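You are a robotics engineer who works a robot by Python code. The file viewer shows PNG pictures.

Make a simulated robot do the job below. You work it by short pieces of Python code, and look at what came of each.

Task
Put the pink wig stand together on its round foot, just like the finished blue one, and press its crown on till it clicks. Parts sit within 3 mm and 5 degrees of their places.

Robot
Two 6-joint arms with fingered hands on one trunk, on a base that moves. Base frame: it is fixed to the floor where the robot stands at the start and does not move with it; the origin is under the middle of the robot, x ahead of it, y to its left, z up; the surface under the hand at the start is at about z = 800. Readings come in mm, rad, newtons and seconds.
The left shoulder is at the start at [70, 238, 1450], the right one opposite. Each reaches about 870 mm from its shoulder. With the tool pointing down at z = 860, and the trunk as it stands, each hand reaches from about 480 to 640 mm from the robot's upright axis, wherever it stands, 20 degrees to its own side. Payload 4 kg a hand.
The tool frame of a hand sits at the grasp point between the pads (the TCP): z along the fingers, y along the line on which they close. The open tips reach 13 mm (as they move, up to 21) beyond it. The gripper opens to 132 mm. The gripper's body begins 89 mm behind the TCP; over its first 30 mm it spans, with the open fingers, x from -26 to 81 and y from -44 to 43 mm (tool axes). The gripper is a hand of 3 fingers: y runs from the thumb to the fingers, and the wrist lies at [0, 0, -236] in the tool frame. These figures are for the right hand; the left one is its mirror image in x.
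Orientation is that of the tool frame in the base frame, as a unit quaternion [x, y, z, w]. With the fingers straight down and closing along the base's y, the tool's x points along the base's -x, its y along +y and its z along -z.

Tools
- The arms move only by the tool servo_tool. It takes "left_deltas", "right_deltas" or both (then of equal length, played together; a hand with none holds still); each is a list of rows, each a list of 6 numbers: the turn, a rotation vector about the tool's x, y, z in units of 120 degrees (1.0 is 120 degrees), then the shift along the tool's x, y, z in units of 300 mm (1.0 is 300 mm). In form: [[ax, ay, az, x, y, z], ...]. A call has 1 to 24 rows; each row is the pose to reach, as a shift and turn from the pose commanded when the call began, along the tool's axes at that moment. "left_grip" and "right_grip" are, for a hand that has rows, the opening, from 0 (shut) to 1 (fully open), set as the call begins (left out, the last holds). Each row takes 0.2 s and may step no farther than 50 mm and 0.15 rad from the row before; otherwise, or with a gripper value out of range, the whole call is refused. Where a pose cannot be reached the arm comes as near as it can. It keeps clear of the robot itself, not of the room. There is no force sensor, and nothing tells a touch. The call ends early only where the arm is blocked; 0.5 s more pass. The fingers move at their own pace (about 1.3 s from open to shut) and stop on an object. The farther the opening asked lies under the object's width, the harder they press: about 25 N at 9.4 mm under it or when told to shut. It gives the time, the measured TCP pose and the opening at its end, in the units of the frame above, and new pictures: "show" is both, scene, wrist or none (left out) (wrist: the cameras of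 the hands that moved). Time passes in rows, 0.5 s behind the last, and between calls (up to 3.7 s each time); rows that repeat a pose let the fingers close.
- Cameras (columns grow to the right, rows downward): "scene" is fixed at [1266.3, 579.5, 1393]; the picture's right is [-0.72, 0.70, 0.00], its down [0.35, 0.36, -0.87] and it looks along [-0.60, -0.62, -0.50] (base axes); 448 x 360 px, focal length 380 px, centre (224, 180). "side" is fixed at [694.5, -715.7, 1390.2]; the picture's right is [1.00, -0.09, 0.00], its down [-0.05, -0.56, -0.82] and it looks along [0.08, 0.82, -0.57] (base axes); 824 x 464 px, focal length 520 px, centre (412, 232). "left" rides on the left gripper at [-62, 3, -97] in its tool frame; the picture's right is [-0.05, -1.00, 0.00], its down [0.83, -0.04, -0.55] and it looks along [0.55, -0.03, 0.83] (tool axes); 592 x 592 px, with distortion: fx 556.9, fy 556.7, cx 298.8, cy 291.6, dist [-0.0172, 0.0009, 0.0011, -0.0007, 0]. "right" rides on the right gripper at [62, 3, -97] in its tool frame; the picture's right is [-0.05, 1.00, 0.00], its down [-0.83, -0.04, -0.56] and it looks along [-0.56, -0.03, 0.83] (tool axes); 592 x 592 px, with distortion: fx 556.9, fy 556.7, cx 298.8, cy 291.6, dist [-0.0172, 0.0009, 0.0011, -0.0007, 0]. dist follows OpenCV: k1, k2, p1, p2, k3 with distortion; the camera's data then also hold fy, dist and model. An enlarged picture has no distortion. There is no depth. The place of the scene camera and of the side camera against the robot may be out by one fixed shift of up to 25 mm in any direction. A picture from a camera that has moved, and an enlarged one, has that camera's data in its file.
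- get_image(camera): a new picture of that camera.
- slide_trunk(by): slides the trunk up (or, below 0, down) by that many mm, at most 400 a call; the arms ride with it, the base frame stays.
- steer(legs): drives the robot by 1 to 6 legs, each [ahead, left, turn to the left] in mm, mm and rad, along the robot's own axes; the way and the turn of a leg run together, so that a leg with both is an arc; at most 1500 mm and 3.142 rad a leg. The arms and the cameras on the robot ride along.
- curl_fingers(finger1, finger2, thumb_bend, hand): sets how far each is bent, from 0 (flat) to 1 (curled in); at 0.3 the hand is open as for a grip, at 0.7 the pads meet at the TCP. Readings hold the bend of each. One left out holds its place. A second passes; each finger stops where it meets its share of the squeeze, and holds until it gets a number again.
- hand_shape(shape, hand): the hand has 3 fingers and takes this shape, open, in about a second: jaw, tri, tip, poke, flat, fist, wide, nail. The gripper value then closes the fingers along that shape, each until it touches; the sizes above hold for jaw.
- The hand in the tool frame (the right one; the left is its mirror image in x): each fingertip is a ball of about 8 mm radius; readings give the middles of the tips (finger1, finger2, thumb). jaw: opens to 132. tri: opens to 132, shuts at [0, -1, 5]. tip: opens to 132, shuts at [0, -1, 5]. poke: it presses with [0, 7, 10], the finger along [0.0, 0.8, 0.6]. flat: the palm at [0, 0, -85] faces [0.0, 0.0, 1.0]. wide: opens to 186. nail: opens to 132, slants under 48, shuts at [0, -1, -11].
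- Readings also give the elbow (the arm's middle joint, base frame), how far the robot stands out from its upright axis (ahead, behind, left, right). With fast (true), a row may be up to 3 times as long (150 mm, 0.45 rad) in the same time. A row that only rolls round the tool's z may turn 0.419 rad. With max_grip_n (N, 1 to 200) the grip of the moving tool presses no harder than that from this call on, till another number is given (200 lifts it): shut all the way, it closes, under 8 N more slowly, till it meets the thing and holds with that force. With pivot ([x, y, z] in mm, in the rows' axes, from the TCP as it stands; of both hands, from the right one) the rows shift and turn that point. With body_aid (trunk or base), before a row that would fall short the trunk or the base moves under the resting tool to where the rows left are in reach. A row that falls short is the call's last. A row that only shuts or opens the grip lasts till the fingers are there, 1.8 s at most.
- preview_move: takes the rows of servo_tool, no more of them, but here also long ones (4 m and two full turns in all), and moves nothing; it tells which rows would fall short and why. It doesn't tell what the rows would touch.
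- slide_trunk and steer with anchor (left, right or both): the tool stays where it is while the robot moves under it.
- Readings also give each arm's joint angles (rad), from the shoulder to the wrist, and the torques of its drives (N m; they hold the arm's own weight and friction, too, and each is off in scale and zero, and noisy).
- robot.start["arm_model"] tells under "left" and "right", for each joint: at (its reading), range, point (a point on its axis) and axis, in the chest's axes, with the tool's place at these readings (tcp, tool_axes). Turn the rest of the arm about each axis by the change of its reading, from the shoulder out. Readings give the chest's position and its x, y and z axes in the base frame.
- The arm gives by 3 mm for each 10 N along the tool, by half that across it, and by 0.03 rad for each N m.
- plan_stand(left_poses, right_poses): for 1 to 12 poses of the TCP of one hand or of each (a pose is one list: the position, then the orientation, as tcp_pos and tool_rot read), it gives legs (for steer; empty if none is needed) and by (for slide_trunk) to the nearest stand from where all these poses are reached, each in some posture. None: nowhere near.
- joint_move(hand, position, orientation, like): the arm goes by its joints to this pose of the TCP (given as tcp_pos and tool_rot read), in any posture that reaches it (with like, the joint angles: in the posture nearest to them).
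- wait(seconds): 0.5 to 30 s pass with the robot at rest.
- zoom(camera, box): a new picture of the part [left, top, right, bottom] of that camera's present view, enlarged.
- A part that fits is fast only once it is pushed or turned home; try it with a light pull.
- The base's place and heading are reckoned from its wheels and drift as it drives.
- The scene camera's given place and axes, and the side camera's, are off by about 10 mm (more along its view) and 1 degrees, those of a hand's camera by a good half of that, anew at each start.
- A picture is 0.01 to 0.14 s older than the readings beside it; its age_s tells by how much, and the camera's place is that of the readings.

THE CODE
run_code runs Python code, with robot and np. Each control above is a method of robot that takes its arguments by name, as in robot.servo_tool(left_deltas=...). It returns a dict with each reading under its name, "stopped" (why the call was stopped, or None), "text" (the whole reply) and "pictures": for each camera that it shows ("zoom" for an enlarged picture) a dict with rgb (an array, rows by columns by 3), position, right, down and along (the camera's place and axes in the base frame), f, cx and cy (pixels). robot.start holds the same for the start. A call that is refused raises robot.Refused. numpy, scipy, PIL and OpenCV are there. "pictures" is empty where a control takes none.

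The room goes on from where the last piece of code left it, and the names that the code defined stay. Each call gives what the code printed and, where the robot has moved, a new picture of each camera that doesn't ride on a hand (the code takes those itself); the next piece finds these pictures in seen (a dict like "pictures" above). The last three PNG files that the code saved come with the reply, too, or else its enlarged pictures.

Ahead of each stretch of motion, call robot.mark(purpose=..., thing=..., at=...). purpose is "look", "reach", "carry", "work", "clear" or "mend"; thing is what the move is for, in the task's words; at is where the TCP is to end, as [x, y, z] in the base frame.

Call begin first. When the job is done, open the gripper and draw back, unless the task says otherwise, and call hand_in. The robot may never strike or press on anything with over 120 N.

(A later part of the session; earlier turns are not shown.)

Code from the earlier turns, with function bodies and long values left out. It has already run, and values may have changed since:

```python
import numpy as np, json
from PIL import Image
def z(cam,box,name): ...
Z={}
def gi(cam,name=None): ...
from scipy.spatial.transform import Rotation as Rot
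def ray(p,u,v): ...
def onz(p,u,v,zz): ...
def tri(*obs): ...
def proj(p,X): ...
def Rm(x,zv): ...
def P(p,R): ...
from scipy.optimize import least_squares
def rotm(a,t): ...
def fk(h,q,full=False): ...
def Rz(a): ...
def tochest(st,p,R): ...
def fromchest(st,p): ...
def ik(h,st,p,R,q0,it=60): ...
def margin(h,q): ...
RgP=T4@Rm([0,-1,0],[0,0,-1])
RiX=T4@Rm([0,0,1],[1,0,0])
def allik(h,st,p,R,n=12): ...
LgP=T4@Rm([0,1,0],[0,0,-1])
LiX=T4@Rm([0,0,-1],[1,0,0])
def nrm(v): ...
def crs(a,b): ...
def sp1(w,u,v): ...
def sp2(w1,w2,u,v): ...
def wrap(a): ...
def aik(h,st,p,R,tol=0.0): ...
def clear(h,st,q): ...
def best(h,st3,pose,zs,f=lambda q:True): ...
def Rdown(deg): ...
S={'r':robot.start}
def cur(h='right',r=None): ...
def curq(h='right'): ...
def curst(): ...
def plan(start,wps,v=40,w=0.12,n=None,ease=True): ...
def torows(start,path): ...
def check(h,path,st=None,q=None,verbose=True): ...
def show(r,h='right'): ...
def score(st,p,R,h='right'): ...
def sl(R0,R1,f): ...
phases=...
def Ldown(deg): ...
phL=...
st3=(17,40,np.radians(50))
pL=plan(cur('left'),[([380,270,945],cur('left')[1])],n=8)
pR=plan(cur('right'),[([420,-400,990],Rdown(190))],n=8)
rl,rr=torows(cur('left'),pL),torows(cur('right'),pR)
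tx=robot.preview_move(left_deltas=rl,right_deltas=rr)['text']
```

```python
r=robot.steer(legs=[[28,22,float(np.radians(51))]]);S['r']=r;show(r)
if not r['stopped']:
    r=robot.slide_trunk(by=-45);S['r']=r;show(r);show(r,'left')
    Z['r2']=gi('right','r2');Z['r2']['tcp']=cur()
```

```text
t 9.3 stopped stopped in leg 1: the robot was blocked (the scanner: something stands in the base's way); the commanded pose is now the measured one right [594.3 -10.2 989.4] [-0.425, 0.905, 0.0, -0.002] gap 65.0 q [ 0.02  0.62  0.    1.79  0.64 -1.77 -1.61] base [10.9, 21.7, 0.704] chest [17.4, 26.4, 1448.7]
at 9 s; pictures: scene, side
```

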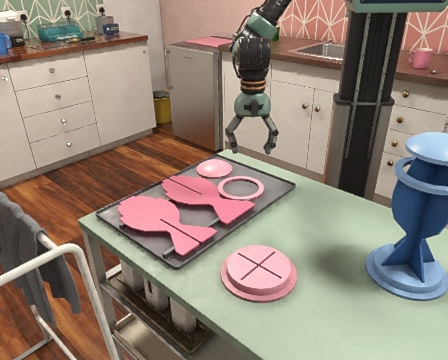

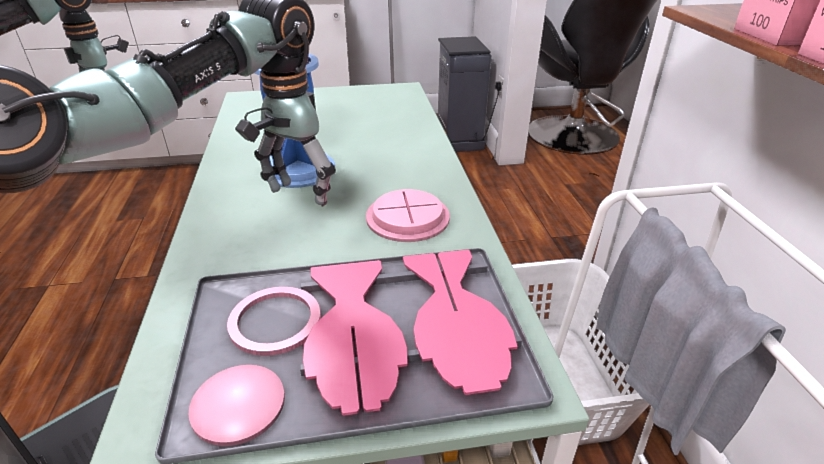

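```python
Z['r2']=gi('right','r2');Z['r2']['tcp']=cur()
print(S['r']['text'])
def xmax(y,hd):
    a=np.radians(hd-3.7);a0=np.radians(40.3-3.7)
    return 6-0.065*(y-22)+(235*np.cos(a0)+215*np.sin(a0))-(235*np.cos(a)+215*np.sin(a))
phases['A']=[([654,-73,880],RgP),([654,-73,822],RgP),([776,187,945],RiX),([776,187,903],RiX)]
st3=curst()[:3]
for zc in (1300,1330,1360,1390):
    for p,R in phases['A']: print(zc,p,score((*st3,zc),p,R))
for hd in (40,46,52,58,64,70):
    for y in (-110,-70,-30,22,70,120):
        st3=(xmax(y,hd),y,np.radians(hd));o=[]
        for k,ph in phases.items():
            zs={'A':range(1300,1450,20),'B':range(1090,1260,20)}.get(k,(1465,1490))
            s,zc=max((min(score((*st3,zc),p,R)[0] for p,R in ph),zc) for zc in zs);o.append('%s %.2f@%d'%(k,s,zc))
        print(hd,y,round(st3[0]),' | '.join(o))
```

```text
t: 9.3
left_tcp_pos: [129.2, 474.1, 944.7]
left_tool_rot: [-0.345, 0.939, 0.0, -0.001]
left_finger_gap: 131.8
left_shape: jaw
left_bend: [0.3, 0.3, 0.3]
left_fingertips: [[-11.7, 73.7, 5.7], [12.2, 74.4, 4.6], [0.4, -74.9, 4.6]]
left_joint angles: [-0.112, 0.133, 0.0, 1.944, 0.134, -1.829, 1.62]
left_joint torques: [5.45, 1.12, -1.45, 7.6, -0.16, -0.05, 0.02]
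left_elbow: [-116.1, 279.5, 1130.8]
right_tcp_pos: [594.3, -10.2, 989.4]
right_tool_rot: [-0.425, 0.905, 0.0, -0.002]
right_finger_gap: 65.0
right_shape: jaw
right_bend: [0.5, 0.5, 0.5]
right_fingertips: [[11.9, 39.8, 4.5], [-11.6, 39.5, 4.6], [0.0, -41.2, 3.4]]
right_joint angles: [0.016, 0.621, 0.0, 1.792, 0.635, -1.766, -1.613]
right_joint torques: [8.58, 8.05, -0.39, 5.52, 0.04, -0.12, -0.12]
right_elbow: [369.9, -233.2, 1190.3]
trunk travel left (down, up): [-895.0, 45.0]
robot x, y, heading: [10.9, 21.7, 0.704]
stands out: [466.0, 254.0, 351.0, 495.0]
chest position: [17.4, 26.4, 1448.7]
chest axes: [[0.7625, 0.647, -0.0016], [-0.647, 0.7625, 0.0005], [0.0016, 0.0006, 1.0]]
stopped in leg 1: the robot was blocked (the scanner: something stands in the base's way); the commanded pose is now the measured one
1300 [654, -73, 880] (np.float64(0.3743231836624416), array([ 0.06,  0.89,  1.65,  0.89, -1.68, -2.44]))
1300 [654, -73, 822] (np.float64(0.45800700043871306), array([ 0.05,  0.76,  1.53,  0.76, -1.6 , -2.54]))
1300 [776, 187, 945] (-9, None)
1300 [776, 187, 903] (np.float64(0.18443577460400268), array([ 0.32, -0.02,  1.01, -1.89, -0.68, -2.76]))
1330 [654, -73, 880] (np.float64(0.41481211899694864), array([ 0.05,  0.82,  1.59,  0.82, -1.64, -2.49]))
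1330 [654, -73, 822] (np.float64(0.4660244418960537), array([ 0.06,  0.7 ,  1.45,  0.7 , -1.55, -2.59]))
1330 [776, 187, 945] (np.float64(0.18394638233171073), array([ 0.3 , -0.02,  1.07, -1.83, -0.66, -2.83]))
1330 [776, 187, 903] (np.float64(0.185614301613321), array([ 0.37, -0.01,  0.83, -2.03, -0.73, -2.58]))
1360 [654, -73, 880] (np.float64(0.4613078091823996), array([ 0.06,  0.76,  1.53,  0.76, -1.6 , -2.54]))
1360 [654, -73, 822] (np.float64(0.4167596509150188), array([ 0.08,  0.65,  1.36,  0.65, -1.49, -2.64]))
1360 [776, 187, 945] (np.float64(0.18515007735875405), array([ 0.35, -0.01,  0.91, -1.97, -0.7 , -2.65]))
1360 [776, 187, 903] (np.float64(0.18675142056088295), array([ 0.47, -0.01,  0.57, -2.18, -0.81, -2.37]))
1390 [654, -73, 880] (np.float64(0.46274900902236976), array([ 0.06,  0.7 ,  1.45,  0.7 , -1.54, -2.59]))
1390 [654, -73, 822] (np.float64(0.36695242276340173), array([ 0.1 ,  0.6 ,  1.26,  0.6 , -1.42, -2.69]))
1390 [776, 187, 945] (np.float64(0.18629740037958148), array([ 0.42, -0.01,  0.69, -2.11, -0.77, -2.46]))
1390 [776, 187, 903] (-9, None)
40 -110 15 A -9.00@1440 | B 0.10@1090 | ring -9.00@1490 | crown -9.00@1490
40 -70 12 A 0.05@1300 | B 0.11@1110 | ring -9.00@1490 | crown -9.00@1490
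40 -30 10 A 0.11@1320 | B 0.11@1130 | ring -9.00@1490 | crown -9.00@1490
40 22 6 A 0.19@1340 | B 0.06@1150 | ring -9.00@1490 | crown -9.00@1490
40 70 3 A 0.25@1360 | B -9.00@1250 | ring -9.00@1490 | crown -0.02@1490
40 120 0 A 0.32@1360 | B -9.00@1250 | ring -0.01@1490 | crown 0.10@1490
46 -110 13 A -9.00@1440 | B 0.09@1130 | ring -9.00@1490 | crown -9.00@1490
46 -70 10 A 0.16@1320 | B 0.10@1150 | ring -9.00@1490 | crown -9.00@1490
46 -30 8 A 0.21@1340 | B 0.11@1170 | ring -9.00@1490 | crown -9.00@1490
46 22 4 A 0.28@1360 | B 0.12@1170 | ring -9.00@1490 | crown 0.05@1490
46 70 1 A 0.34@1380 | B 0.07@1150 | ring 0.10@1490 | crown 0.13@1490
46 120 -2 A 0.31@1400 | B -9.00@1250 | ring 0.24@1490 | crown 0.24@1490
52 -110 15 A 0.14@1320 | B 0.12@1170 | ring -9.00@1490 | crown -9.00@1490
52 -70 12 A 0.25@1340 | B 0.15@1190 | ring -9.00@1490 | crown -9.00@1490
52 -30 9 A 0.30@1360 | B 0.19@1190 | ring -9.00@1490 | crown 0.06@1490
52 22 6 A 0.33@1380 | B 0.20@1190 | ring 0.18@1490 | crown 0.19@1490
52 70 3 A 0.27@1400 | B 0.14@1190 | ring 0.23@1490 | crown 0.18@1490
52 120 0 A 0.27@1420 | B -9.00@1250 | ring -9.00@1490 | crown -9.00@1490
58 -110 20 A 0.25@1340 | B 0.18@1190 | ring -9.00@1490 | crown -9.00@1490
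58 -70 17 A 0.29@1360 | B 0.25@1210 | ring -0.00@1465 | crown 0.14@1490
58 -30 15 A 0.16@1380 | B 0.07@1190 | ring 0.22@1490 | crown 0.18@1490
58 22 11 A 0.15@1420 | B -9.00@1250 | ring 0.22@1490 | crown 0.09@1490
58 70 8 A 0.06@1440 | B -9.00@1250 | ring -9.00@1490 | crown -9.00@1490
58 120 5 A 0.19@1440 | B -9.00@1250 | ring -9.00@1490 | crown -9.00@1490
64 -110 28 A 0.07@1380 | B -9.00@1250 | ring 0.15@1465 | crown 0.20@1490
64 -70 26 A 0.10@1400 | B -9.00@1250 | ring 0.25@1490 | crown 0.10@1490
64 -30 23 A 0.08@1420 | B -9.00@1250 | ring -9.00@1490 | crown -9.00@1490
64 22 20 A 0.10@1440 | B -9.00@1250 | ring -9.00@1490 | crown -9.00@1490
64 70 17 A -9.00@1440 | B -9.00@1250 | ring -9.00@1490 | crown -9.00@1490
64 120 13 A -9.00@1440 | B -9.00@1250 | ring -9.00@1490 | crown -9.00@1490
70 -110 40 A -9.00@1440 | B -9.00@1250 | ring 0.12@1490 | crown 0.05@1490
70 -70 38 A -9.00@1440 | B -9.00@1250 | ring -9.00@1490 | crown -9.00@1490
70 -30 35 A -9.00@1440 | B -9.00@1250 | ring -9.00@1490 | crown -9.00@1490
70 22 32 A -9.00@1440 | B -9.00@1250 | ring -9.00@1490 | crown -9.00@1490
70 70 28 A -9.00@1440 | B -9.00@1250 | ring -9.00@1490 | crown -9.00@1490
70 120 25 A -9.00@1440 | B -9.00@1250 | ring -9.00@1490 | crown -9.00@1490
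at 9 s; pictures: r2.png
```

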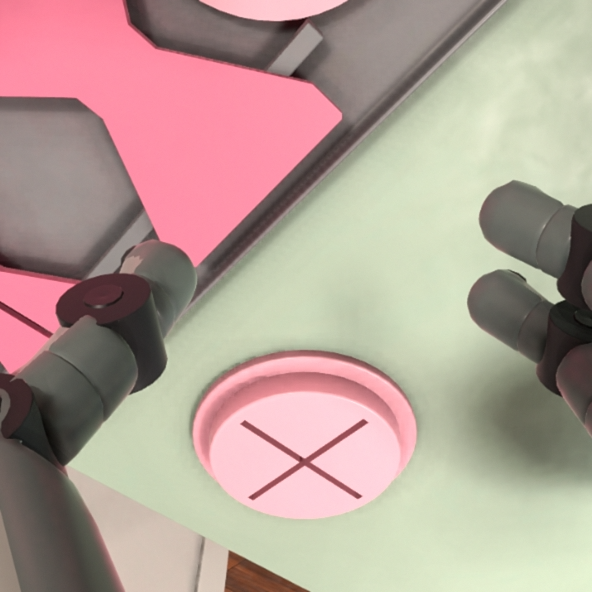

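```python
def zh(box,name,h='right'):
    r=robot.zoom(camera=h,box=box);p=r['pictures']['zoom'];p['tcp']=cur(h)
    Image.fromarray(np.asarray(p['rgb']).astype(np.uint8)).save(name+'.png');Z[name]=p;return p
zh([185,315,425,555],'r2_foot');zh([60,0,360,300],'r2_pA')
for k in ('r2','r2_foot','r2_pA'): print({a:b for a,b in Z[k].items() if a not in('rgb','tcp')})
Z['r0']['tcp']=cur('right',robot.start)
Z['r1']['tcp']=(np.array([419.3,-402.9,988.7]),Rot.from_quat([-0.087,0.996,0.001,-0.002]).as_matrix())
np.set_printoptions(precision=4)
for k in ('r0','r1','r2'):
    p=Z[k];t,R=p['tcp'];print(R.T@(p['position']-t),R.T@p['right'],R.T@p['down'],R.T@p['along'])
np.set_printoptions(precision=2)
```

```text
{'position': array([ 552.3,  -55.4, 1086.3]), 'right': array([-0.73,  0.68,  0.  ]), 'down': array([0.57, 0.61, 0.55]), 'along': array([ 0.37,  0.41, -0.83]), 'f': 556.9, 'cx': 298.8, 'cy': 291.6, 'fy': 556.7, 'dist': array([-0.02,  0.  ,  0.  , -0.  ,  0.  ]), 'model': 'radial', 'age_s': 0.027}
{'position': array([ 552.3,  -55.4, 1086.3]), 'right': array([-0.73,  0.68,  0.  ]), 'down': array([0.57, 0.61, 0.55]), 'along': array([ 0.37,  0.41, -0.83]), 'f': 1368.3, 'cx': 280.2, 'cy': -57.6, 'age_s': 0.027}
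{'position': array([ 552.3,  -55.4, 1086.3]), 'right': array([-0.73,  0.68,  0.  ]), 'down': array([0.57, 0.61, 0.55]), 'along': array([ 0.37,  0.41, -0.83]), 'f': 1088.5, 'cx': 470.8, 'cy': 575.5, 'age_s': 0.027}
[ 62.2      1.9068 -96.604 ] [-0.0513  0.9986 -0.002 ] [-0.8313 -0.0438 -0.554 ] [-0.5535 -0.0267  0.8325]
[ 62.486    4.9673 -96.2512] [-0.0516  0.9987 -0.0008] [-0.8295 -0.0432 -0.5568] [-0.5561 -0.0281  0.8306]
[ 61.9549   3.6186 -96.6703] [-0.0526  0.9986 -0.0007] [-0.8294 -0.044  -0.5569] [-0.556  -0.0287  0.8306]
at 9 s; pictures: r2_foot.png, r2_pA.png
```

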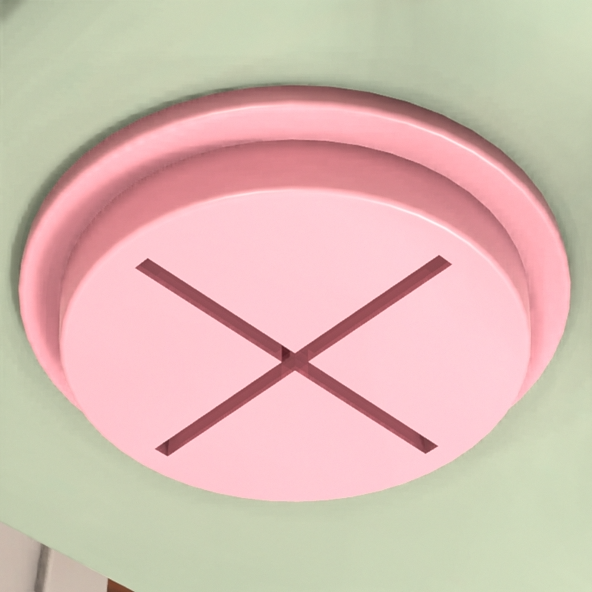

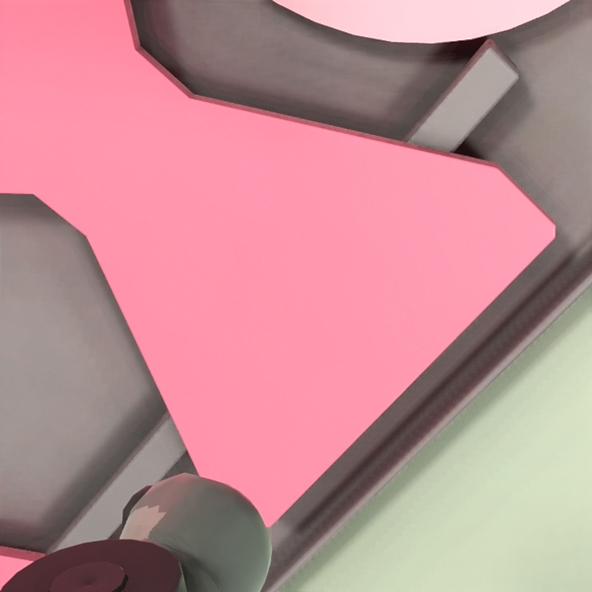

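```python
def camR(p): 
    M=np.column_stack([p['right'],p['down'],p['along']]);U,_,Vt=np.linalg.svd(M);return U@Vt
NOMt=np.array([62.2,3.2,-96.6]);NOMR=camR(dict(right=[-0.0516,0.9987,-0.0008],down=[-0.8300,-0.0436,-0.5560],along=[-0.5553,-0.0280,0.8312]))
def tcp_of(p):
    Rt=camR(p)@NOMR.T; return np.array(p['position'])-Rt@NOMt,Rt
# plate outline (w>0 side), s from bottom
OUT0={'b':(60,0),'b2':(62.2,2.5),'b3':(62.2,22),'n1':(22.8,89.2),'n2':(22.8,104),'4':(59.8,145.6),'5':(73.1,182.4),'6':(75.1,213.4),'sh':(70.8,244.5),'sh2':(56.6,244.5),'7':(56.6,255.5),'8':(49.8,279.8),'9':(37,299.5),'t0':(25.8,299.5),'t1':(25.8,309.5),'t2':(23.5,312),'se':(2.9,156.3),'t3':(5.9,312),'t4':(2.9,308.4),'sc':(0,156.3),'b0':(5.9,0),'b00':(2.9,3.3)}
OBS=[] # (image, object, key, side, u, v, sigma)
def add(im,ob,lst,sg=1.2):
    for k,sd,u,v in lst: OBS.append((im,ob,k,sd,u,v,sg))
add('s_p_bot','A',[('b',-1,51,119),('b2',-1,45,124),('b3',-1,47,154),('n1',-1,153,254),('n2',-1,155,281),('4',-1,57,372),('5',-1,19,452),('b',1,344,89),('b2',1,350,92),('b3',1,355,121),('n1',1,274,241),('n2',1,277,266),('4',1,391,331),('5',1,443,400),('se',-1,220,373),('se',1,236,372)])
add('s_pA_top','A',[('6',-1,78,122),('sh',-1,96,220),('sh2',-1,159,212),('7',-1,160,250),('8',-1,193,332),('9',-1,253,397),('t0',-1,305,390),('t1',-1,308,428),('t2',-1,320,436),('t3',-1,401,424),('t4',-1,412,409),('t4',1,439,405),('t3',1,455,417),('t2',1,536,405),('t1',1,544,395),('t0',1,539,357),('9',1,588,350),('sh2',1,640,149),('sh',1,698,142),('6',1,695,42)],1.5)
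add('s_p_bot','B',[('b',-1,451,70),('b2',-1,446,75),('b3',-1,454,104),('n1',-1,579,201),('n2',-1,586,225),('4',-1,511,311),('5',-1,493,383),('b',1,729,41),('b2',1,735,45),('b3',1,746,73),('n1',1,694,186),('n2',1,702,209),('se',-1,669,309),('se',1,684,307)])
add('s_pB_top','B',[('6',-1,95,127),('sh',-1,134,220),('sh2',-1,193,213),('9',-1,324,385),('t0',-1,373,377),('t2',-1,395,421),('t2',1,598,392),('t0',1,591,347),('9',1,636,341),('sh2',1,644,154),('sh',1,698,147),('5',-1,83,40)],1.5)
add('c_pB_bot','B',[('sc',1,62,85),('n2',1,99,152),('n1',1,122,165),('b3',1,155,277),('b',1,198,297),('n2',-1,176,107),('n1',-1,197,119),('b3',-1,364,136),('b2',-1,401,154)],1.5)
add('c_pA_bot','A',[('sc',1,42,144),('n2',1,84,201),('n1',1,108,213),('b3',1,151,299),('b',1,193,317),('n2',-1,147,163),('n1',-1,169,175),('b3',-1,323,187),('b2',-1,358,204)],1.5)
add('c_p_top','A',[('sh',1,273,144)],1.5);add('c_p_top','B',[('sh',1,47,268),('sc',1,251,270),('sh',-1,248,164)],1.5)
add('r0','A',[('sc',1,483,379),('sh',-1,357,310),('sh',1,369,454),('sh2',1,368,443),('sh2',-1,358,329),('9',-1,283,356),('9',1,296,432)],1.0)
add('r0','B',[('sc',1,479,515),('sh',1,383,565),('sh',-1,376,469)],1.0)
add('r1','A',[('sh',-1,536,398),('sh2',-1,532,412),('9',-1,449,426),('sh',1,489,521),('sh2',1,491,511),('9',1,434,495)],1.0)
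add('r1','B',[('sh',-1,485,534),('9',-1,418,554)],1.0)
add('r2_pA','A',[('n2',-1,135,48),('n1',-1,190,98),('b3',-1,497,168),('b2',-1,555,229),('b',-1,555,238),('n2',1,34,194),('n1',1,87,238)],1.0)
add('s_foot','F',[('x',-1,227,203),('x',1,580,174.5),('y',1,379.5,98),('y',-1,432.5,288),('x',0,405,188.5)])
add('c_foot','F',[('x',-1,298,79),('x',1,130,219),('y',1,332,210),('y',-1,114,87),('x',0,217,147)])
add('r2_foot','F',[('y',-1,141.5,262.5),('y',1,431.5,449.5),('x',-1,445.5,259),('x',1,161.5,452),('x',0,294.5,361)],1.0)
add('r2','T',[((11.9,39.7,4.5),0,512,214),((-11.7,39.7,4.5),0,497,299),((0,-41.2,3.4),0,162,277)],3.0)
EPOCH={'r0':0,'r1':0}; CUREP=1
keys=list(OUT0)
def unpack(x):
    d={};i=0
    for k,n in (('side',6),('scene',6),('hand',6),('odo0',3),('odo1',3),('odo2',3),('A',4),('B',3),('F',5),('out',2*len(keys))): d[k]=x[i:i+n];i+=n
    return d
def corr(p,name,d):
    R=camR(p);t=np.array(p['position'],float)
    if name[0]=='s': c=d['side']
    elif name[0]=='c': c=d['scene']
    else: c=d['hand']
    t=t+R@c[:3];R=R@Rot.from_rotvec(c[3:]/1000).as_matrix()
    if name[0]=='r':
        ep=EPOCH.get(name,CUREP)
        if ep!=CUREP:
            o=d['odo%d'%ep];Q=Rz(o[2]/1000);t=Q@t+np.r_[o[:2],0];R=Q@R
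    q=dict(p);q.update(position=t,right=R[:,0],down=R[:,1],along=R[:,2]);return q
def platept(pose,w,s):
    x,y,yaw,zz=pose;a=yaw/1000;return np.array([x+w*np.cos(a)+s*np.sin(a),y+w*np.sin(a)-s*np.cos(a),zz])
def model_pt(d,im,ob,k,sd):
    if ob in 'AB':
        w,s=np.array(OUT0[k])+d['out'].reshape(-1,2)[keys.index(k)]
        return platept(d['A'] if ob=='A' else np.r_[d['B'],d['A'][3]],sd*w,s)
    if ob=='F':
        x,y,yaw,zz,L=d['F'];a=yaw/1000+(np.pi/2 if k=='y' else 0);return np.array([x+sd*L*np.cos(a),y+sd*L*np.sin(a),zz])
    t,R=tcp_of(Z[im]);return t+R@np.array(k)
def res(x,detail=False):
    d=unpack(x);C={};o=[]
    for im,ob,k,sd,u,v,sg in OBS:
        if im not in C: C[im]=corr(Z[im],im,d)
        e=(proj(C[im],model_pt(d,im,ob,k,sd))-[u,v]);o+=list(e/sg)
        if detail and np.abs(e/sg).max()>2: print('   ',im,ob,k,sd,e)
    o+=list(d['side']/[15,15,18,15,15,15])+list(d['scene']/[15,15,18,15,15,15])+list(d['hand']/[4,4,5,8,8,8])
    for k in ('odo0','odo1','odo2'): o+=list(d[k]/[5,5,10])
    ou=d['out'].reshape(-1,2);o+=list(ou.ravel()/3);o+=[ou[keys.index('b'),1]*30,ou[keys.index('sc'),0]*30,(ou[keys.index('sc'),1]-ou[keys.index('se'),1])*30]
    return np.array(o)
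X=np.r_[np.zeros(27),646.6,23.3,74,817,812,40,74,776,187,70,828,62,np.zeros(2*len(keys))]
def solve():
    global X,D
    s=least_squares(res,X,loss='soft_l1');X=s.x;D=unpack(X);cov=np.linalg.inv(s.jac.T@s.jac);sd=unpack(np.sqrt(np.diag(cov)))
    res(X,True);print('rms',np.sqrt(np.mean(s.fun**2)))
    for k in D:
        if k!='out': print(k,D[k],'+-',sd[k])
    print({k:(np.array(OUT0[k])+D['out'].reshape(-1,2)[i]).round(1).tolist() for i,k in enumerate(keys)})
solve()
```

```text
s_p_bot B n1 -1 [ 0.18 -3.88]
    r0 A 9 1 [ 0.81 -2.21]
    r1 A sh2 -1 [-2.21 -0.72]
    r1 A sh 1 [-2.18 -0.59]
    r1 A 9 1 [-4.89 -2.23]
    r1 B sh -1 [0.75 2.53]
    r1 B 9 -1 [-2.16  2.89]
    r2_pA A b2 -1 [ 0.01 -3.23]
rms 0.8376130059570714
side [ -5.86  -3.99  -3.91 -10.59  15.76   8.9 ] +- [3.22 2.69 3.5  2.39 3.8  2.95]
scene [ -9.65   0.08 -35.36   9.37   5.98  20.02] +- [4.81 3.22 4.15 2.69 4.31 3.28]
hand [ -6.84   1.07 -14.01  -1.34 -14.33   4.55] +- [0.86 0.56 1.5  2.45 4.63 3.78]
odo0 [-3.92 -2.19 -5.77] +- [1.78 2.43 2.87]
odo1 [-0. -0.  0.] +- [ 5.  5. 10.]
odo2 [ 0. -0.  0.] +- [ 5.  5. 10.]
A [654.52  11.72  56.52 819.6 ] +- [0.95 0.93 4.46 1.64]
B [817.89  25.49  56.36] +- [1.39 1.3  4.6 ]
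F [782.95 182.23  45.88 822.23  61.71] +- [1.66 1.25 4.9  1.7  0.27]
{'b': [59.5, 0.0], 'b2': [61.6, 2.4], 'b3': [61.5, 22.8], 'n1': [22.7, 87.3], 'n2': [22.7, 102.7], '4': [59.5, 143.7], '5': [72.6, 179.6], '6': [74.8, 209.9], 'sh': [70.6, 240.7], 'sh2': [56.4, 240.7], '7': [56.3, 251.6], '8': [49.5, 275.6], '9': [37.1, 295.0], 't0': [25.8, 295.1], 't1': [25.7, 305.1], 't2': [23.6, 307.4], 'se': [2.8, 153.7], 't3': [5.9, 307.4], 't4': [2.9, 303.9], 'sc': [-0.0, 153.7], 'b0': [5.9, 0.0], 'b00': [2.9, 3.3]}
at 9 s; pictures: none, as the robot has not moved
```

```python
def here(h='right'):
    p=robot.get_image(camera=h)['pictures'][h];return tcp_of(p)
def go(wps,grip=None,v=40,w=0.12,n=None,start=None,verbose=False,hold=0,dry=False,**kw):
    st=start or here();path=plan(st,wps,v,w,n);path+=[path[-1]]*hold
    wm,q=check('right',path,verbose=verbose);rows=torows(st,path)
    tx=robot.preview_move(right_deltas=rows[:24])['text'].split('\n')[0]
    print(len(rows),'rows; margin %.2f;'%wm,tx)
    if dry or 'every row is in reach' not in tx or len(rows)>24: print('NOT MOVED');return None
    if grip is not None: kw['right_grip']=grip
    r=robot.servo_tool(right_deltas=rows,**kw);S['r']=r;S['cmd']=path[-1];show(r)
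    t,R=here();print('cam tcp',t,'err',t-path[-1][0],'rot err mrad',1000*Rot.from_matrix(R@path[-1][1].T).as_rotvec())
    return r
r=robot.slide_trunk(by=-100);S['r']=r;show(r);show(r,'left')
Z['r3']=gi('right','r3');zh([0,0,330,330],'r3_pA');zh([200,380,412,592],'r3_foot')
```

```text
t 11.1 stopped None right [594.7 -10.6 889. ] [-0.425, 0.905, 0.0, -0.002] gap 65.0 q [ 0.02  0.62  0.    1.79  0.64 -1.77 -1.61] base [10.9, 21.7, 0.704] chest [16.9, 25.8, 1349.2]
t 11.1 stopped None left [129.2 474.3 844.7] [-0.345, 0.939, 0.0, -0.001] gap 131.8 q [-0.11  0.13  0.    1.95  0.14 -1.83  1.62] base [10.9, 21.7, 0.704] chest [16.9, 25.8, 1349.2]
at 11 s; pictures: scene, side, r3.png, r3_pA.png, r3_foot.png
```

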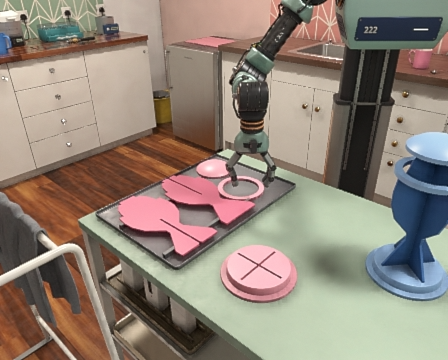

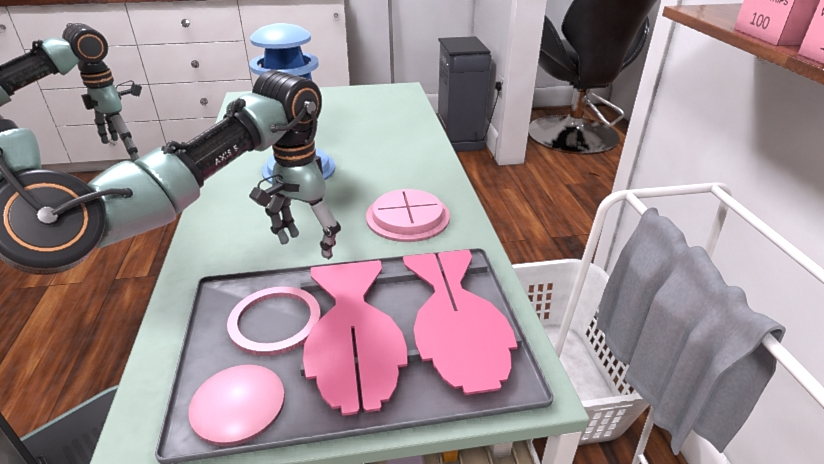

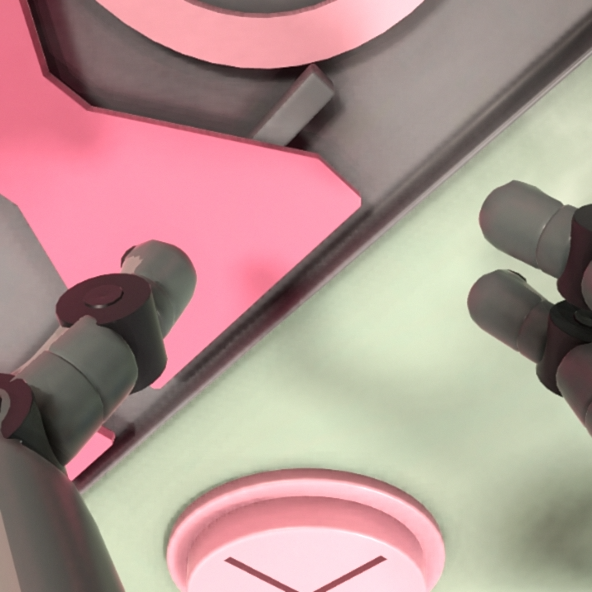

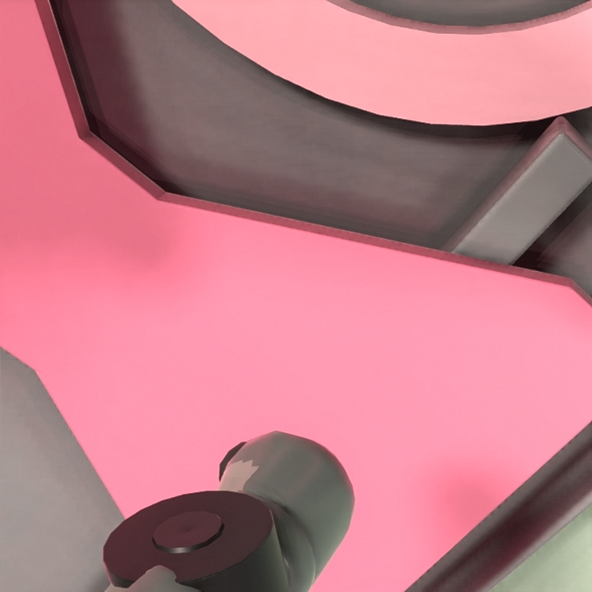

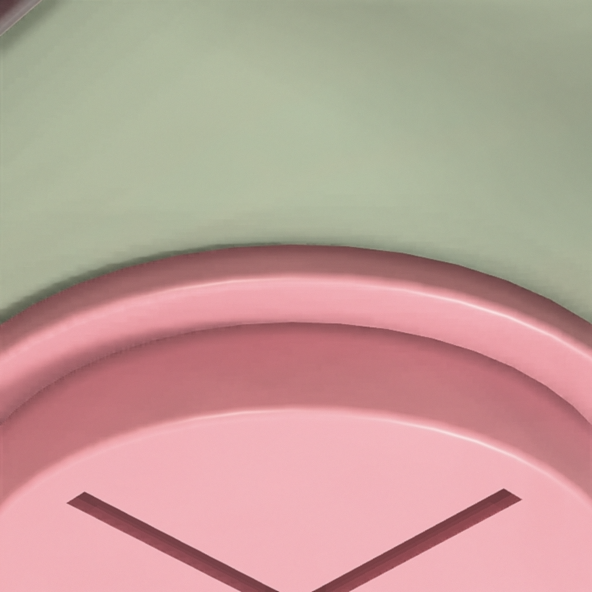

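```python
def zf(cam,box,name):
    p=robot.zoom(camera=cam,box=box)['pictures']['zoom'];p['tcp']=here();p['tips']=np.array(S['r']['right_fingertips'])
    Image.fromarray(np.asarray(p['rgb']).astype(np.uint8)).save(name+'.png');Z[name]=p;return p
zf('side',[240,195,378,273],'s_f3');zf('scene',[215,140,290,200],'c_f3');zh([440,160,592,350],'r3_f')
add('r3_pA','A',[('n2',-1,79,136),('n1',-1,158,199),('b3',-1,568,286),('n1',1,35,371)],1.0)
add('r3','A',[('b2',-1,361,199),('b',-1,361,206)],0.8)
add('r3_foot','F',[('y',-1,75,497),('x',-1,513.5,494)],1.0)
solve()
t,R=here()
for nm in ('s_f3','c_f3','r3_f'):
    print(nm,[proj(corr(Z[nm],nm,D),t+R@f) for f in np.array(S['r']['right_fingertips'])])
```

```text
s_p_bot B n1 -1 [-0.2  -3.42]
    r0 A 9 1 [ 0.16 -2.49]
    r1 A 9 -1 [-0.08  2.49]
    r1 A 9 1 [-3.7  -1.42]
    r1 B sh -1 [2.09 3.5 ]
    r1 B 9 -1 [-1.06  3.7 ]
    r2_pA A n1 -1 [-1.9  -2.47]
    r2_pA A b2 -1 [ 0.54 -3.57]
    r2_pA A n1 1 [-2.7  -2.26]
    r2_foot F y 1 [0.89 2.7 ]
    r2_foot F x -1 [0.33 2.41]
    r3_pA A n2 -1 [3.36 3.77]
    r3_pA A b3 -1 [0.1  2.86]
    r3_foot F y -1 [ 1.4  -4.37]
rms 1.0219223058372404
side [-4.34 -4.24  1.88 -9.5  12.71  7.61] +- [2.84 2.48 3.12 2.33 3.32 2.64]
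scene [ -8.39  -3.98 -27.04   7.13   4.75  17.22] +- [4.16 3.11 3.82 2.72 3.87 3.11]
hand [ -6.42   1.19 -13.14  -1.59 -16.24   1.5 ] +- [0.62 0.49 1.35 1.54 2.78 2.99]
odo0 [-1.09 -0.31 -5.46] +- [1.53 2.1  2.66]
odo1 [0. 0. 0.] +- [ 5.  5. 10.]
odo2 [-0. -0. -0.] +- [ 5.  5. 10.]
A [654.1   11.29  59.73 821.94] +- [0.65 0.8  3.84 1.3 ]
B [816.09  25.38  59.27] +- [1.05 1.11 3.99]
F [780.88 180.08  47.54 825.14  61.15] +- [1.26 1.13 4.51 1.35 0.24]
{'b': [59.1, 0.0], 'b2': [61.1, 2.3], 'b3': [61.0, 22.8], 'n1': [22.7, 87.0], 'n2': [22.6, 102.0], '4': [59.0, 142.8], '5': [72.0, 178.4], '6': [74.1, 208.6], 'sh': [70.0, 239.0], 'sh2': [55.9, 239.1], '7': [55.8, 249.9], '8': [49.1, 273.8], '9': [36.7, 292.9], 't0': [25.6, 293.0], 't1': [25.5, 303.0], 't2': [23.4, 305.3], 'se': [2.8, 152.7], 't3': [5.8, 305.3], 't4': [2.9, 301.8], 'sc': [-0.0, 152.7], 'b0': [5.9, 0.0], 'b00': [2.9, 3.3]}
s_f3 [array([259.52, 265.04]), array([320.08, 225.32]), array([508.54, 338.16])]
c_f3 [array([294.18, 235.28]), array([302.73, 260.45]), array([125.95, 255.46])]
r3_f [array([310.23, 166.16]), array([260.93, 435.15]), array([-777.04,  366.69])]
at 11 s; pictures: s_f3.png, c_f3.png, r3_f.png
```

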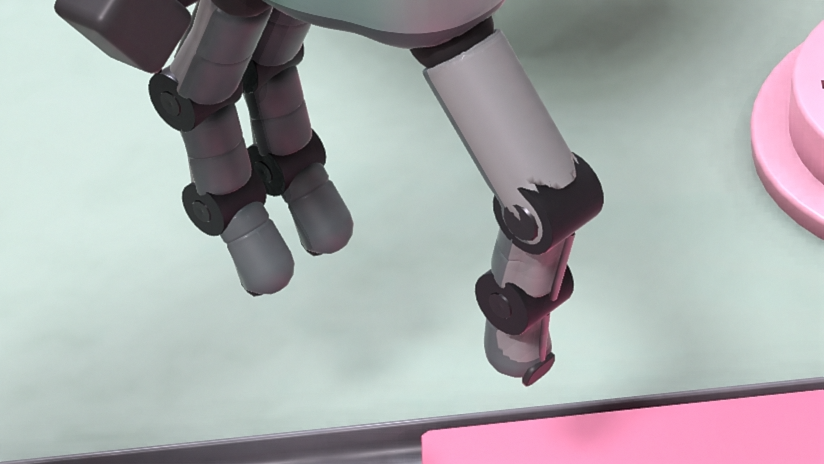

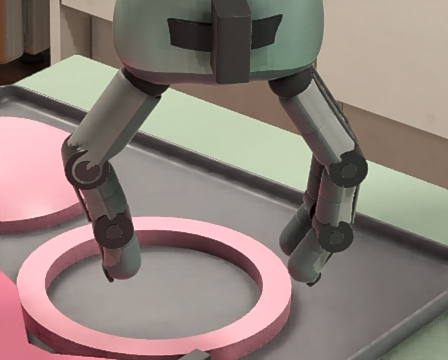

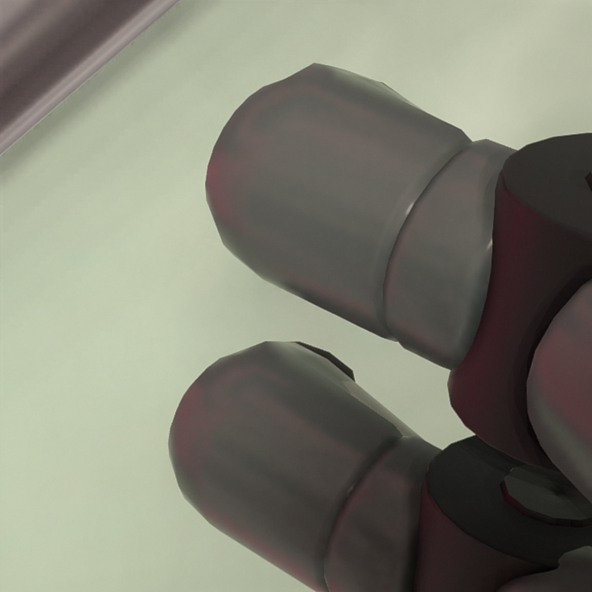

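```python
tips=np.array(S['r']['right_fingertips'])
add('s_f3','T',[(tuple(tips[0]),0,264,266),(tuple(tips[1]),0,326,227),(tuple(tips[2]),0,516,346)],2.5)
add('c_f3','T',[(tuple(tips[0]),0,295,238),(tuple(tips[1]),0,304,265),(tuple(tips[2]),0,123,261)],2.5)
add('r3_f','T',[(tuple(tips[0]),0,312,172),(tuple(tips[1]),0,262,440)],8)
PN=['r0','r1','r2','r3','r4','r5','r6','r7','r8','r9']
def unpack(x):
    d={};i=0
    for k,n in (('side',6),('scene',6),('hand',6),('odo0',3),('odo1',3),('odo2',3),('A',4),('B',3),('F',5),('out',2*len(keys)),('pn',6*len(PN))): d[k]=x[i:i+n];i+=n
    return d
def corr(p,name,d,rel=False):
    R=camR(p);t=np.array(p['position'],float)
    c=d[{'s':'side','c':'scene','r':'hand'}[name[0]]]
    t=t+R@c[:3];R=R@Rot.from_rotvec(c[3:]/1000).as_matrix()
    if name[0]=='r' and not rel:
        b=name.split('_')[0]
        if b in PN:
            n=d['pn'].reshape(-1,6)[PN.index(b)];t=t+n[:3];R=Rot.from_rotvec(n[3:]/1000).as_matrix()@R
        ep=EPOCH.get(b,CUREP)
        if ep!=CUREP:
            o=d['odo%d'%ep];Q=Rz(o[2]/1000);t=Q@t+np.r_[o[:2],0];R=Q@R
    q=dict(p);q.update(position=t,right=R[:,0],down=R[:,1],along=R[:,2]);return q
_mp=model_pt
def model_pt(d,im,ob,k,sd):
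    if ob=='T' and im[0]!='r':
        t,R=Z[im]['tcp'];return t+R@np.array(k)
    return _mp(d,im,ob,k,sd)
def res(x,detail=False):
    d=unpack(x);C={};o=[]
    for im,ob,k,sd,u,v,sg in OBS:
        key=(im,ob=='T')
        if key not in C: C[key]=corr(Z[im],im,d,ob=='T')
        e=(proj(C[key],model_pt(d,im,ob,k,sd))-[u,v]);o+=list(e/sg)
        if detail and np.abs(e/sg).max()>2.3: print('   ',im,ob,k,sd,e)
    o+=list(d['side']/[15,15,18,15,15,15])+list(d['scene']/[15,15,18,15,15,15])+list(d['hand']/[4,4,8,8,8,8])
    for k in ('odo0','odo1','odo2'): o+=list(d[k]/[5,5,10])
    o+=list((d['pn'].reshape(-1,6)/[.6,.6,.6,1.5,1.5,1.5]).ravel())
    ou=d['out'].reshape(-1,2);o+=list(ou.ravel()/6);o+=[ou[keys.index('b'),1]*30,ou[keys.index('sc'),0]*30,(ou[keys.index('sc'),1]-ou[keys.index('se'),1])*30]
    return np.array(o)
X=np.r_[X,np.zeros(6*len(PN))]
def solve():
    global X,D,OUT
    s=least_squares(res,X,loss='soft_l1',x_scale='jac',max_nfev=25);X=s.x;D=unpack(X);cov=np.linalg.inv(s.jac.T@s.jac);sd=unpack(np.sqrt(np.diag(cov)))
    res(X,True);print('rms',np.sqrt(np.mean(s.fun**2)))
    for k in D:
        if k not in('out','pn','odo2'): print(k,D[k],'+-',sd[k])
    OUT={k:(np.array(OUT0[k])+D['out'].reshape(-1,2)[i]) for i,k in enumerate(keys)};print({k:v.round(1).tolist() for k,v in OUT.items()})
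solve()
sN=(OUT['n1'][1]+OUT['n2'][1])/2-1.7
g=platept(D['A'],-0.5,sN);RgA=Rdown(270+np.degrees(D['A'][2]/1000));print(g)
r=go([([g[0],g[1],g[2]+30],RgA)],verbose=True)
if r: Z['r4']=gi('right','r4');zf('side',[280,250,418,328],'s_f4');zf('scene',[190,165,265,225],'c_f4')
```

```text
s_p_bot B n1 -1 [-0.01 -3.71]
    r1 A 9 -1 [0.21 2.71]
    r1 A 9 1 [-3.39 -1.61]
    r1 B sh -1 [2.1  2.56]
    r1 B 9 -1 [-0.57  3.1 ]
rms 0.6966383052418451
side [ -2.72  -6.62   4.37 -10.47   8.57   2.87] +- [3.43 2.28 4.51 2.35 3.94 3.  ]
scene [ -0.99  -3.32 -23.62   9.17  -1.5   14.2 ] +- [4.71 2.86 5.62 2.67 4.4  3.24]
hand [ -8.3    1.06 -14.11  -2.28  -5.24  -1.  ] +- [0.68 0.45 1.07 2.08 3.64 3.87]
odo0 [-0.08 -1.28 -6.87] +- [1.87 2.37 3.08]
odo1 [-0. -0. -0.] +- [ 5.  5. 10.]
A [652.58  10.9   65.93 823.6 ] +- [0.55 0.79 4.63 0.74]
B [813.93  26.15  66.04] +- [1.31 1.34 4.74]
F [777.97 180.67  55.02 826.53  61.08] +- [1.44 1.48 5.08 0.82 0.34]
{'b': [58.8, 0.0], 'b2': [60.8, 2.1], 'b3': [60.7, 22.7], 'n1': [22.5, 86.2], 'n2': [22.4, 101.5], '4': [58.8, 141.8], '5': [71.8, 177.3], '6': [73.9, 207.3], 'sh': [69.8, 237.7], 'sh2': [55.8, 237.8], '7': [55.7, 248.6], '8': [49.0, 272.3], '9': [36.6, 291.5], 't0': [25.5, 291.5], 't1': [25.4, 301.4], 't2': [23.3, 303.7], 'se': [2.8, 151.7], 't3': [5.8, 303.7], 't4': [2.9, 300.2], 'sc': [0.0, 151.7], 'b0': [5.9, -0.0], 'b00': [2.9, 3.3]}
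[658.15 -81.09 823.6 ]
   0 [599. -16. 888.] [ 0.03  0.63  1.75  0.64 -1.75 -1.69] m0.25 jump0.08 clr113
   1 [608. -27. 883.] [ 0.03  0.66  1.71  0.66 -1.72 -1.83] m0.29 jump0.13 clr107
   2 [618. -37. 877.] [ 0.03  0.68  1.67  0.68 -1.68 -1.96] m0.32 jump0.14 clr101
   3 [628. -48. 871.] [ 0.03  0.7   1.63  0.7  -1.65 -2.1 ] m0.36 jump0.14 clr96
   4 [637. -58. 866.] [ 0.04  0.72  1.58  0.72 -1.62 -2.25] m0.39 jump0.14 clr90
   5 [647. -69. 860.] [ 0.04  0.73  1.53  0.73 -1.59 -2.39] m0.42 jump0.15 clr85
   6 [654. -77. 856.] [ 0.05  0.74  1.49  0.74 -1.57 -2.51] m0.44 jump0.12 clr80
   7 [658. -81. 854.] [ 0.05  0.75  1.47  0.75 -1.55 -2.57] m0.43 jump0.06 clr78
8 rows; margin 0.25; every row is in reach
t 13.5 stopped None right [658.1 -79.9 852. ] [0.73, -0.684, -0.001, -0.001] gap 65.0 q [ 0.04  0.76  0.    1.49  0.76 -1.55 -2.56] base [10.8, 21.7, 0.704] chest [17.1, 25.5, 1349.2]
cam tcp [658.69 -80.85 851.85] err [ 0.55  0.24 -1.75] rot err mrad [ 0.76 -3.26 -1.38]
at 13 s; pictures: scene, side, r4.png, s_f4.png, c_f4.png
```

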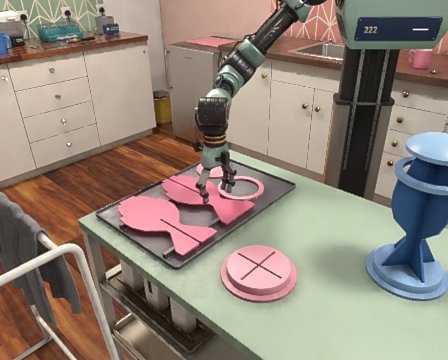

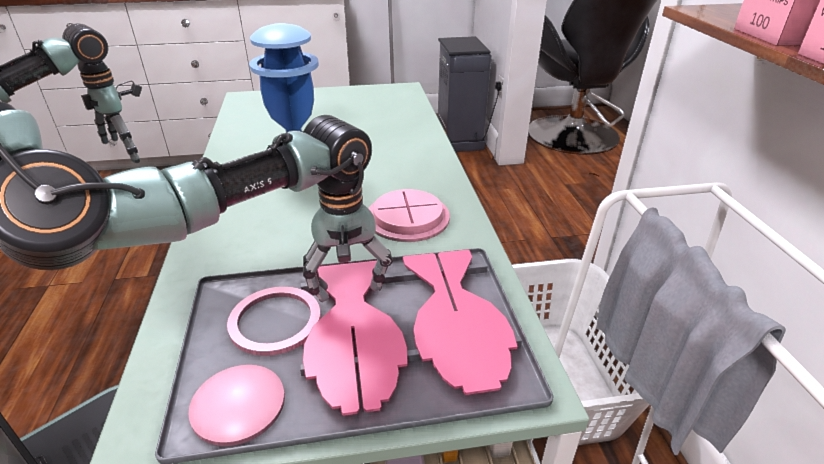

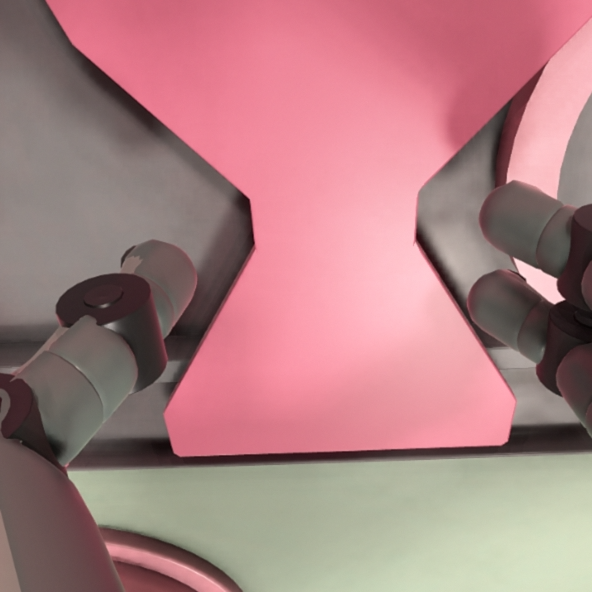

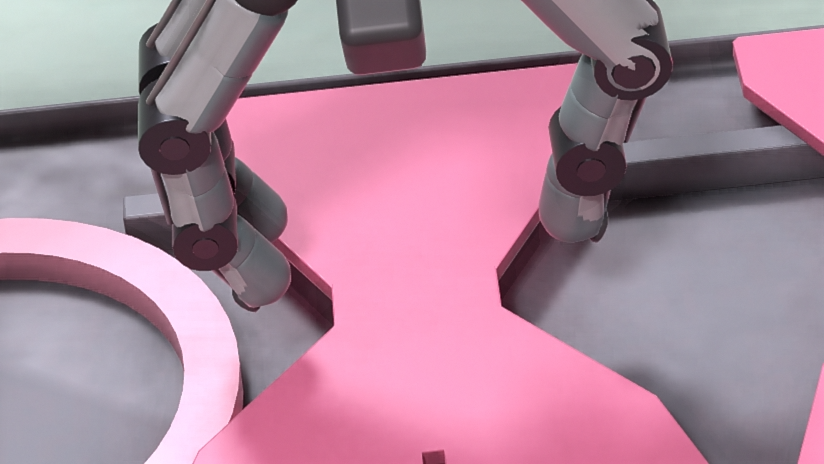

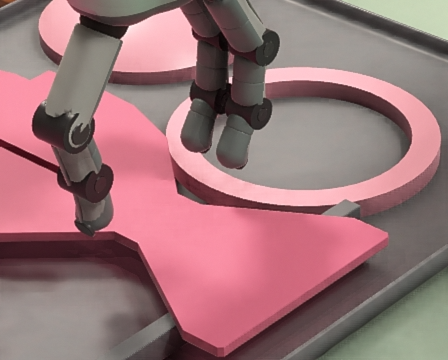

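```python
tips=np.array(S['r']['right_fingertips'])
add('r4','A',[('4',1,73,45),('n2',1,250,198),('n1',1,255,245),('b3',1,164,413),('b2',1,174,453),('b',1,181,457),('b',-1,502,445),('b2',-1,508,440),('b3',-1,515,400),('n1',-1,414,241),('n2',-1,418,192)],1.0)
add('s_f4','T',[(tuple(tips[0]),0,261,277),(tuple(tips[1]),0,258,210),(tuple(tips[2]),0,571,211)],2.5)
add('c_f4','T',[(tuple(tips[0]),0,196,138),(tuple(tips[1]),0,233,152),(tuple(tips[2]),0,96,215)],2.5)
add('s_f4','A',[('n1',-1,332,289),('n2',-1,334,325),('n1',1,497,271),('n2',1,501,306),('4',1,656,394),('se',-1,422,452),('se',1,444,450)],1.2)
solve()
def fitcircle(P):
    P=np.array(P)[:,:2];A=np.c_[2*P,np.ones(len(P))];s=np.linalg.lstsq(A,(P**2).sum(1),rcond=None)[0];c=s[:2];r=np.sqrt(s[2]+c@c);return c,r,np.linalg.norm(P-c,axis=1)-r
def CC(nm): return corr(Z[nm],nm,D)
for zr in (812,814,816,818):
    print(zr,'side',fitcircle([onz(CC('s_ring'),u,v,zr) for u,v in [(307,130),(535,105),(440,41),(395,198)]])[:2],
      'scene',fitcircle([onz(CC('c_pA_bot'),u,v,zr) for u,v in [(136,97),(272,37),(411,106),(275,175)]])[:2],
      'r3',[onz(CC('r3_pA'),u,v,zr).round(1) for u,v in [(450,125),(280,78)]])
print('rail top',tri((CC('r3_pA'),559,131),(CC('r2_pA'),489,48),(CC('s_f4'),124,222)))
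print('tips',[here()[0]+here()[1]@f for f in tips])
```

```text
s_p_bot B n1 -1 [ 0.21 -3.73]
    r1 A 9 -1 [0.38 2.86]
    r1 A 9 1 [-3.19 -1.61]
    r1 B sh -1 [2.11 2.41]
    r1 B 9 -1 [-0.46  3.01]
    r2_pA A b2 -1 [ 0.39 -2.81]
    r4 A n1 1 [-0.07  3.05]
    s_f4 T (np.float64(-11.6), np.float64(39.5), np.float64(4.6)) 0 [1.82 6.99]
rms 0.7399330600991829
side [-2.48 -6.04  9.62 -9.61  6.94  2.32] +- [2.53 1.99 2.94 2.13 3.09 2.3 ]
scene [  1.7   -3.73 -17.29   9.11  -3.56  14.02] +- [3.86 2.82 3.86 2.65 3.65 2.64]
hand [ -8.54   1.13 -13.73  -1.39  -3.16  -1.2 ] +- [0.55 0.4  0.77 1.79 2.89 2.96]
odo0 [ 0.92 -0.69 -6.22] +- [1.6  2.12 2.95]
odo1 [-0.  0.  0.] +- [ 5.  5. 10.]
A [651.96  10.89  67.82 824.38] +- [0.36 0.55 3.43 0.52]
B [812.34  26.26  67.37] +- [0.83 0.88 3.55]
F [776.38 179.77  55.99 827.33  60.71] +- [1.05 1.07 4.03 0.65 0.24]
{'b': [58.4, 0.0], 'b2': [60.4, 2.2], 'b3': [60.2, 22.6], 'n1': [22.3, 85.8], 'n2': [22.2, 100.9], '4': [58.4, 141.0], '5': [71.3, 176.5], '6': [73.4, 206.3], 'sh': [69.4, 236.5], 'sh2': [55.5, 236.6], '7': [55.3, 247.3], '8': [48.6, 270.9], '9': [36.4, 290.0], 't0': [25.3, 290.0], 't1': [25.2, 299.8], 't2': [23.2, 302.1], 'se': [2.8, 151.0], 't3': [5.7, 302.1], 't4': [2.9, 298.7], 'sc': [-0.0, 151.0], 'b0': [5.9, 0.0], 'b00': [2.9, 3.3]}
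812 side (array([540.01, -95.31]), np.float64(71.03730712935541)) scene (array([ 536.68, -102.32]), np.float64(70.68125999068631)) r3 [array([591.8, -49.1, 812. ]), array([608.1, -74.7, 812. ])]
814 side (array([540.54, -97.41]), np.float64(70.79138308143501)) scene (array([539.17, -99.98]), np.float64(70.44280864952296)) r3 [array([591.4, -49.3, 814. ]), array([607.6, -74.6, 814. ])]
816 side (array([541.07, -99.52]), np.float64(70.54545903351955)) scene (array([541.65, -97.64]), np.float64(70.20435730836604)) r3 [array([591. , -49.4, 816. ]), array([607. , -74.6, 816. ])]
818 side (array([ 541.6 , -101.63]), np.float64(70.29953498560204)) scene (array([544.14, -95.31]), np.float64(69.96590596720397)) r3 [array([590.6, -49.6, 818. ]), array([606.4, -74.5, 818. ])]
rail top (array([577.24, -35.98, 817.88]), [0.2, 0.2, 0.3])
tips [array([619.76, -95.29, 847.21]), array([618.54, -71.82, 847.12]), array([699.82, -78.19, 848.58])]
at 13 s; pictures: none, as the robot has not moved
```

```python
t,R=here();print(t)
RgA=Rdown(270+np.degrees(D['A'][2]/1000))
g=platept(D['A'],1.6,91.8);g[2]=825.2;print(g)
r=go([(g,RgA)],n=4)
if r: Z['r5']=gi('right','r5');zf('side',[280,255,418,333],'s_f5');zf('scene',[185,170,260,230],'c_f5')
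```

```text
[658.69 -80.85 851.85]
[659.78 -80.6  825.2 ]
4 rows; margin 0.38; every row is in reach
t 14.7 stopped None right [659.3 -78.6 826.1] [0.733, -0.68, -0.003, 0.001] gap 65.0 q [ 0.05  0.7   0.    1.42  0.71 -1.5  -2.61] base [10.9, 21.7, 0.704] chest [17.2, 25.7, 1349.2]
cam tcp [659.97 -78.89 826.2 ] err [0.19 1.71 1.  ] rot err mrad [1.53 1.69 5.52]
at 15 s; pictures: scene, side, r5.png, s_f5.png, c_f5.png
```

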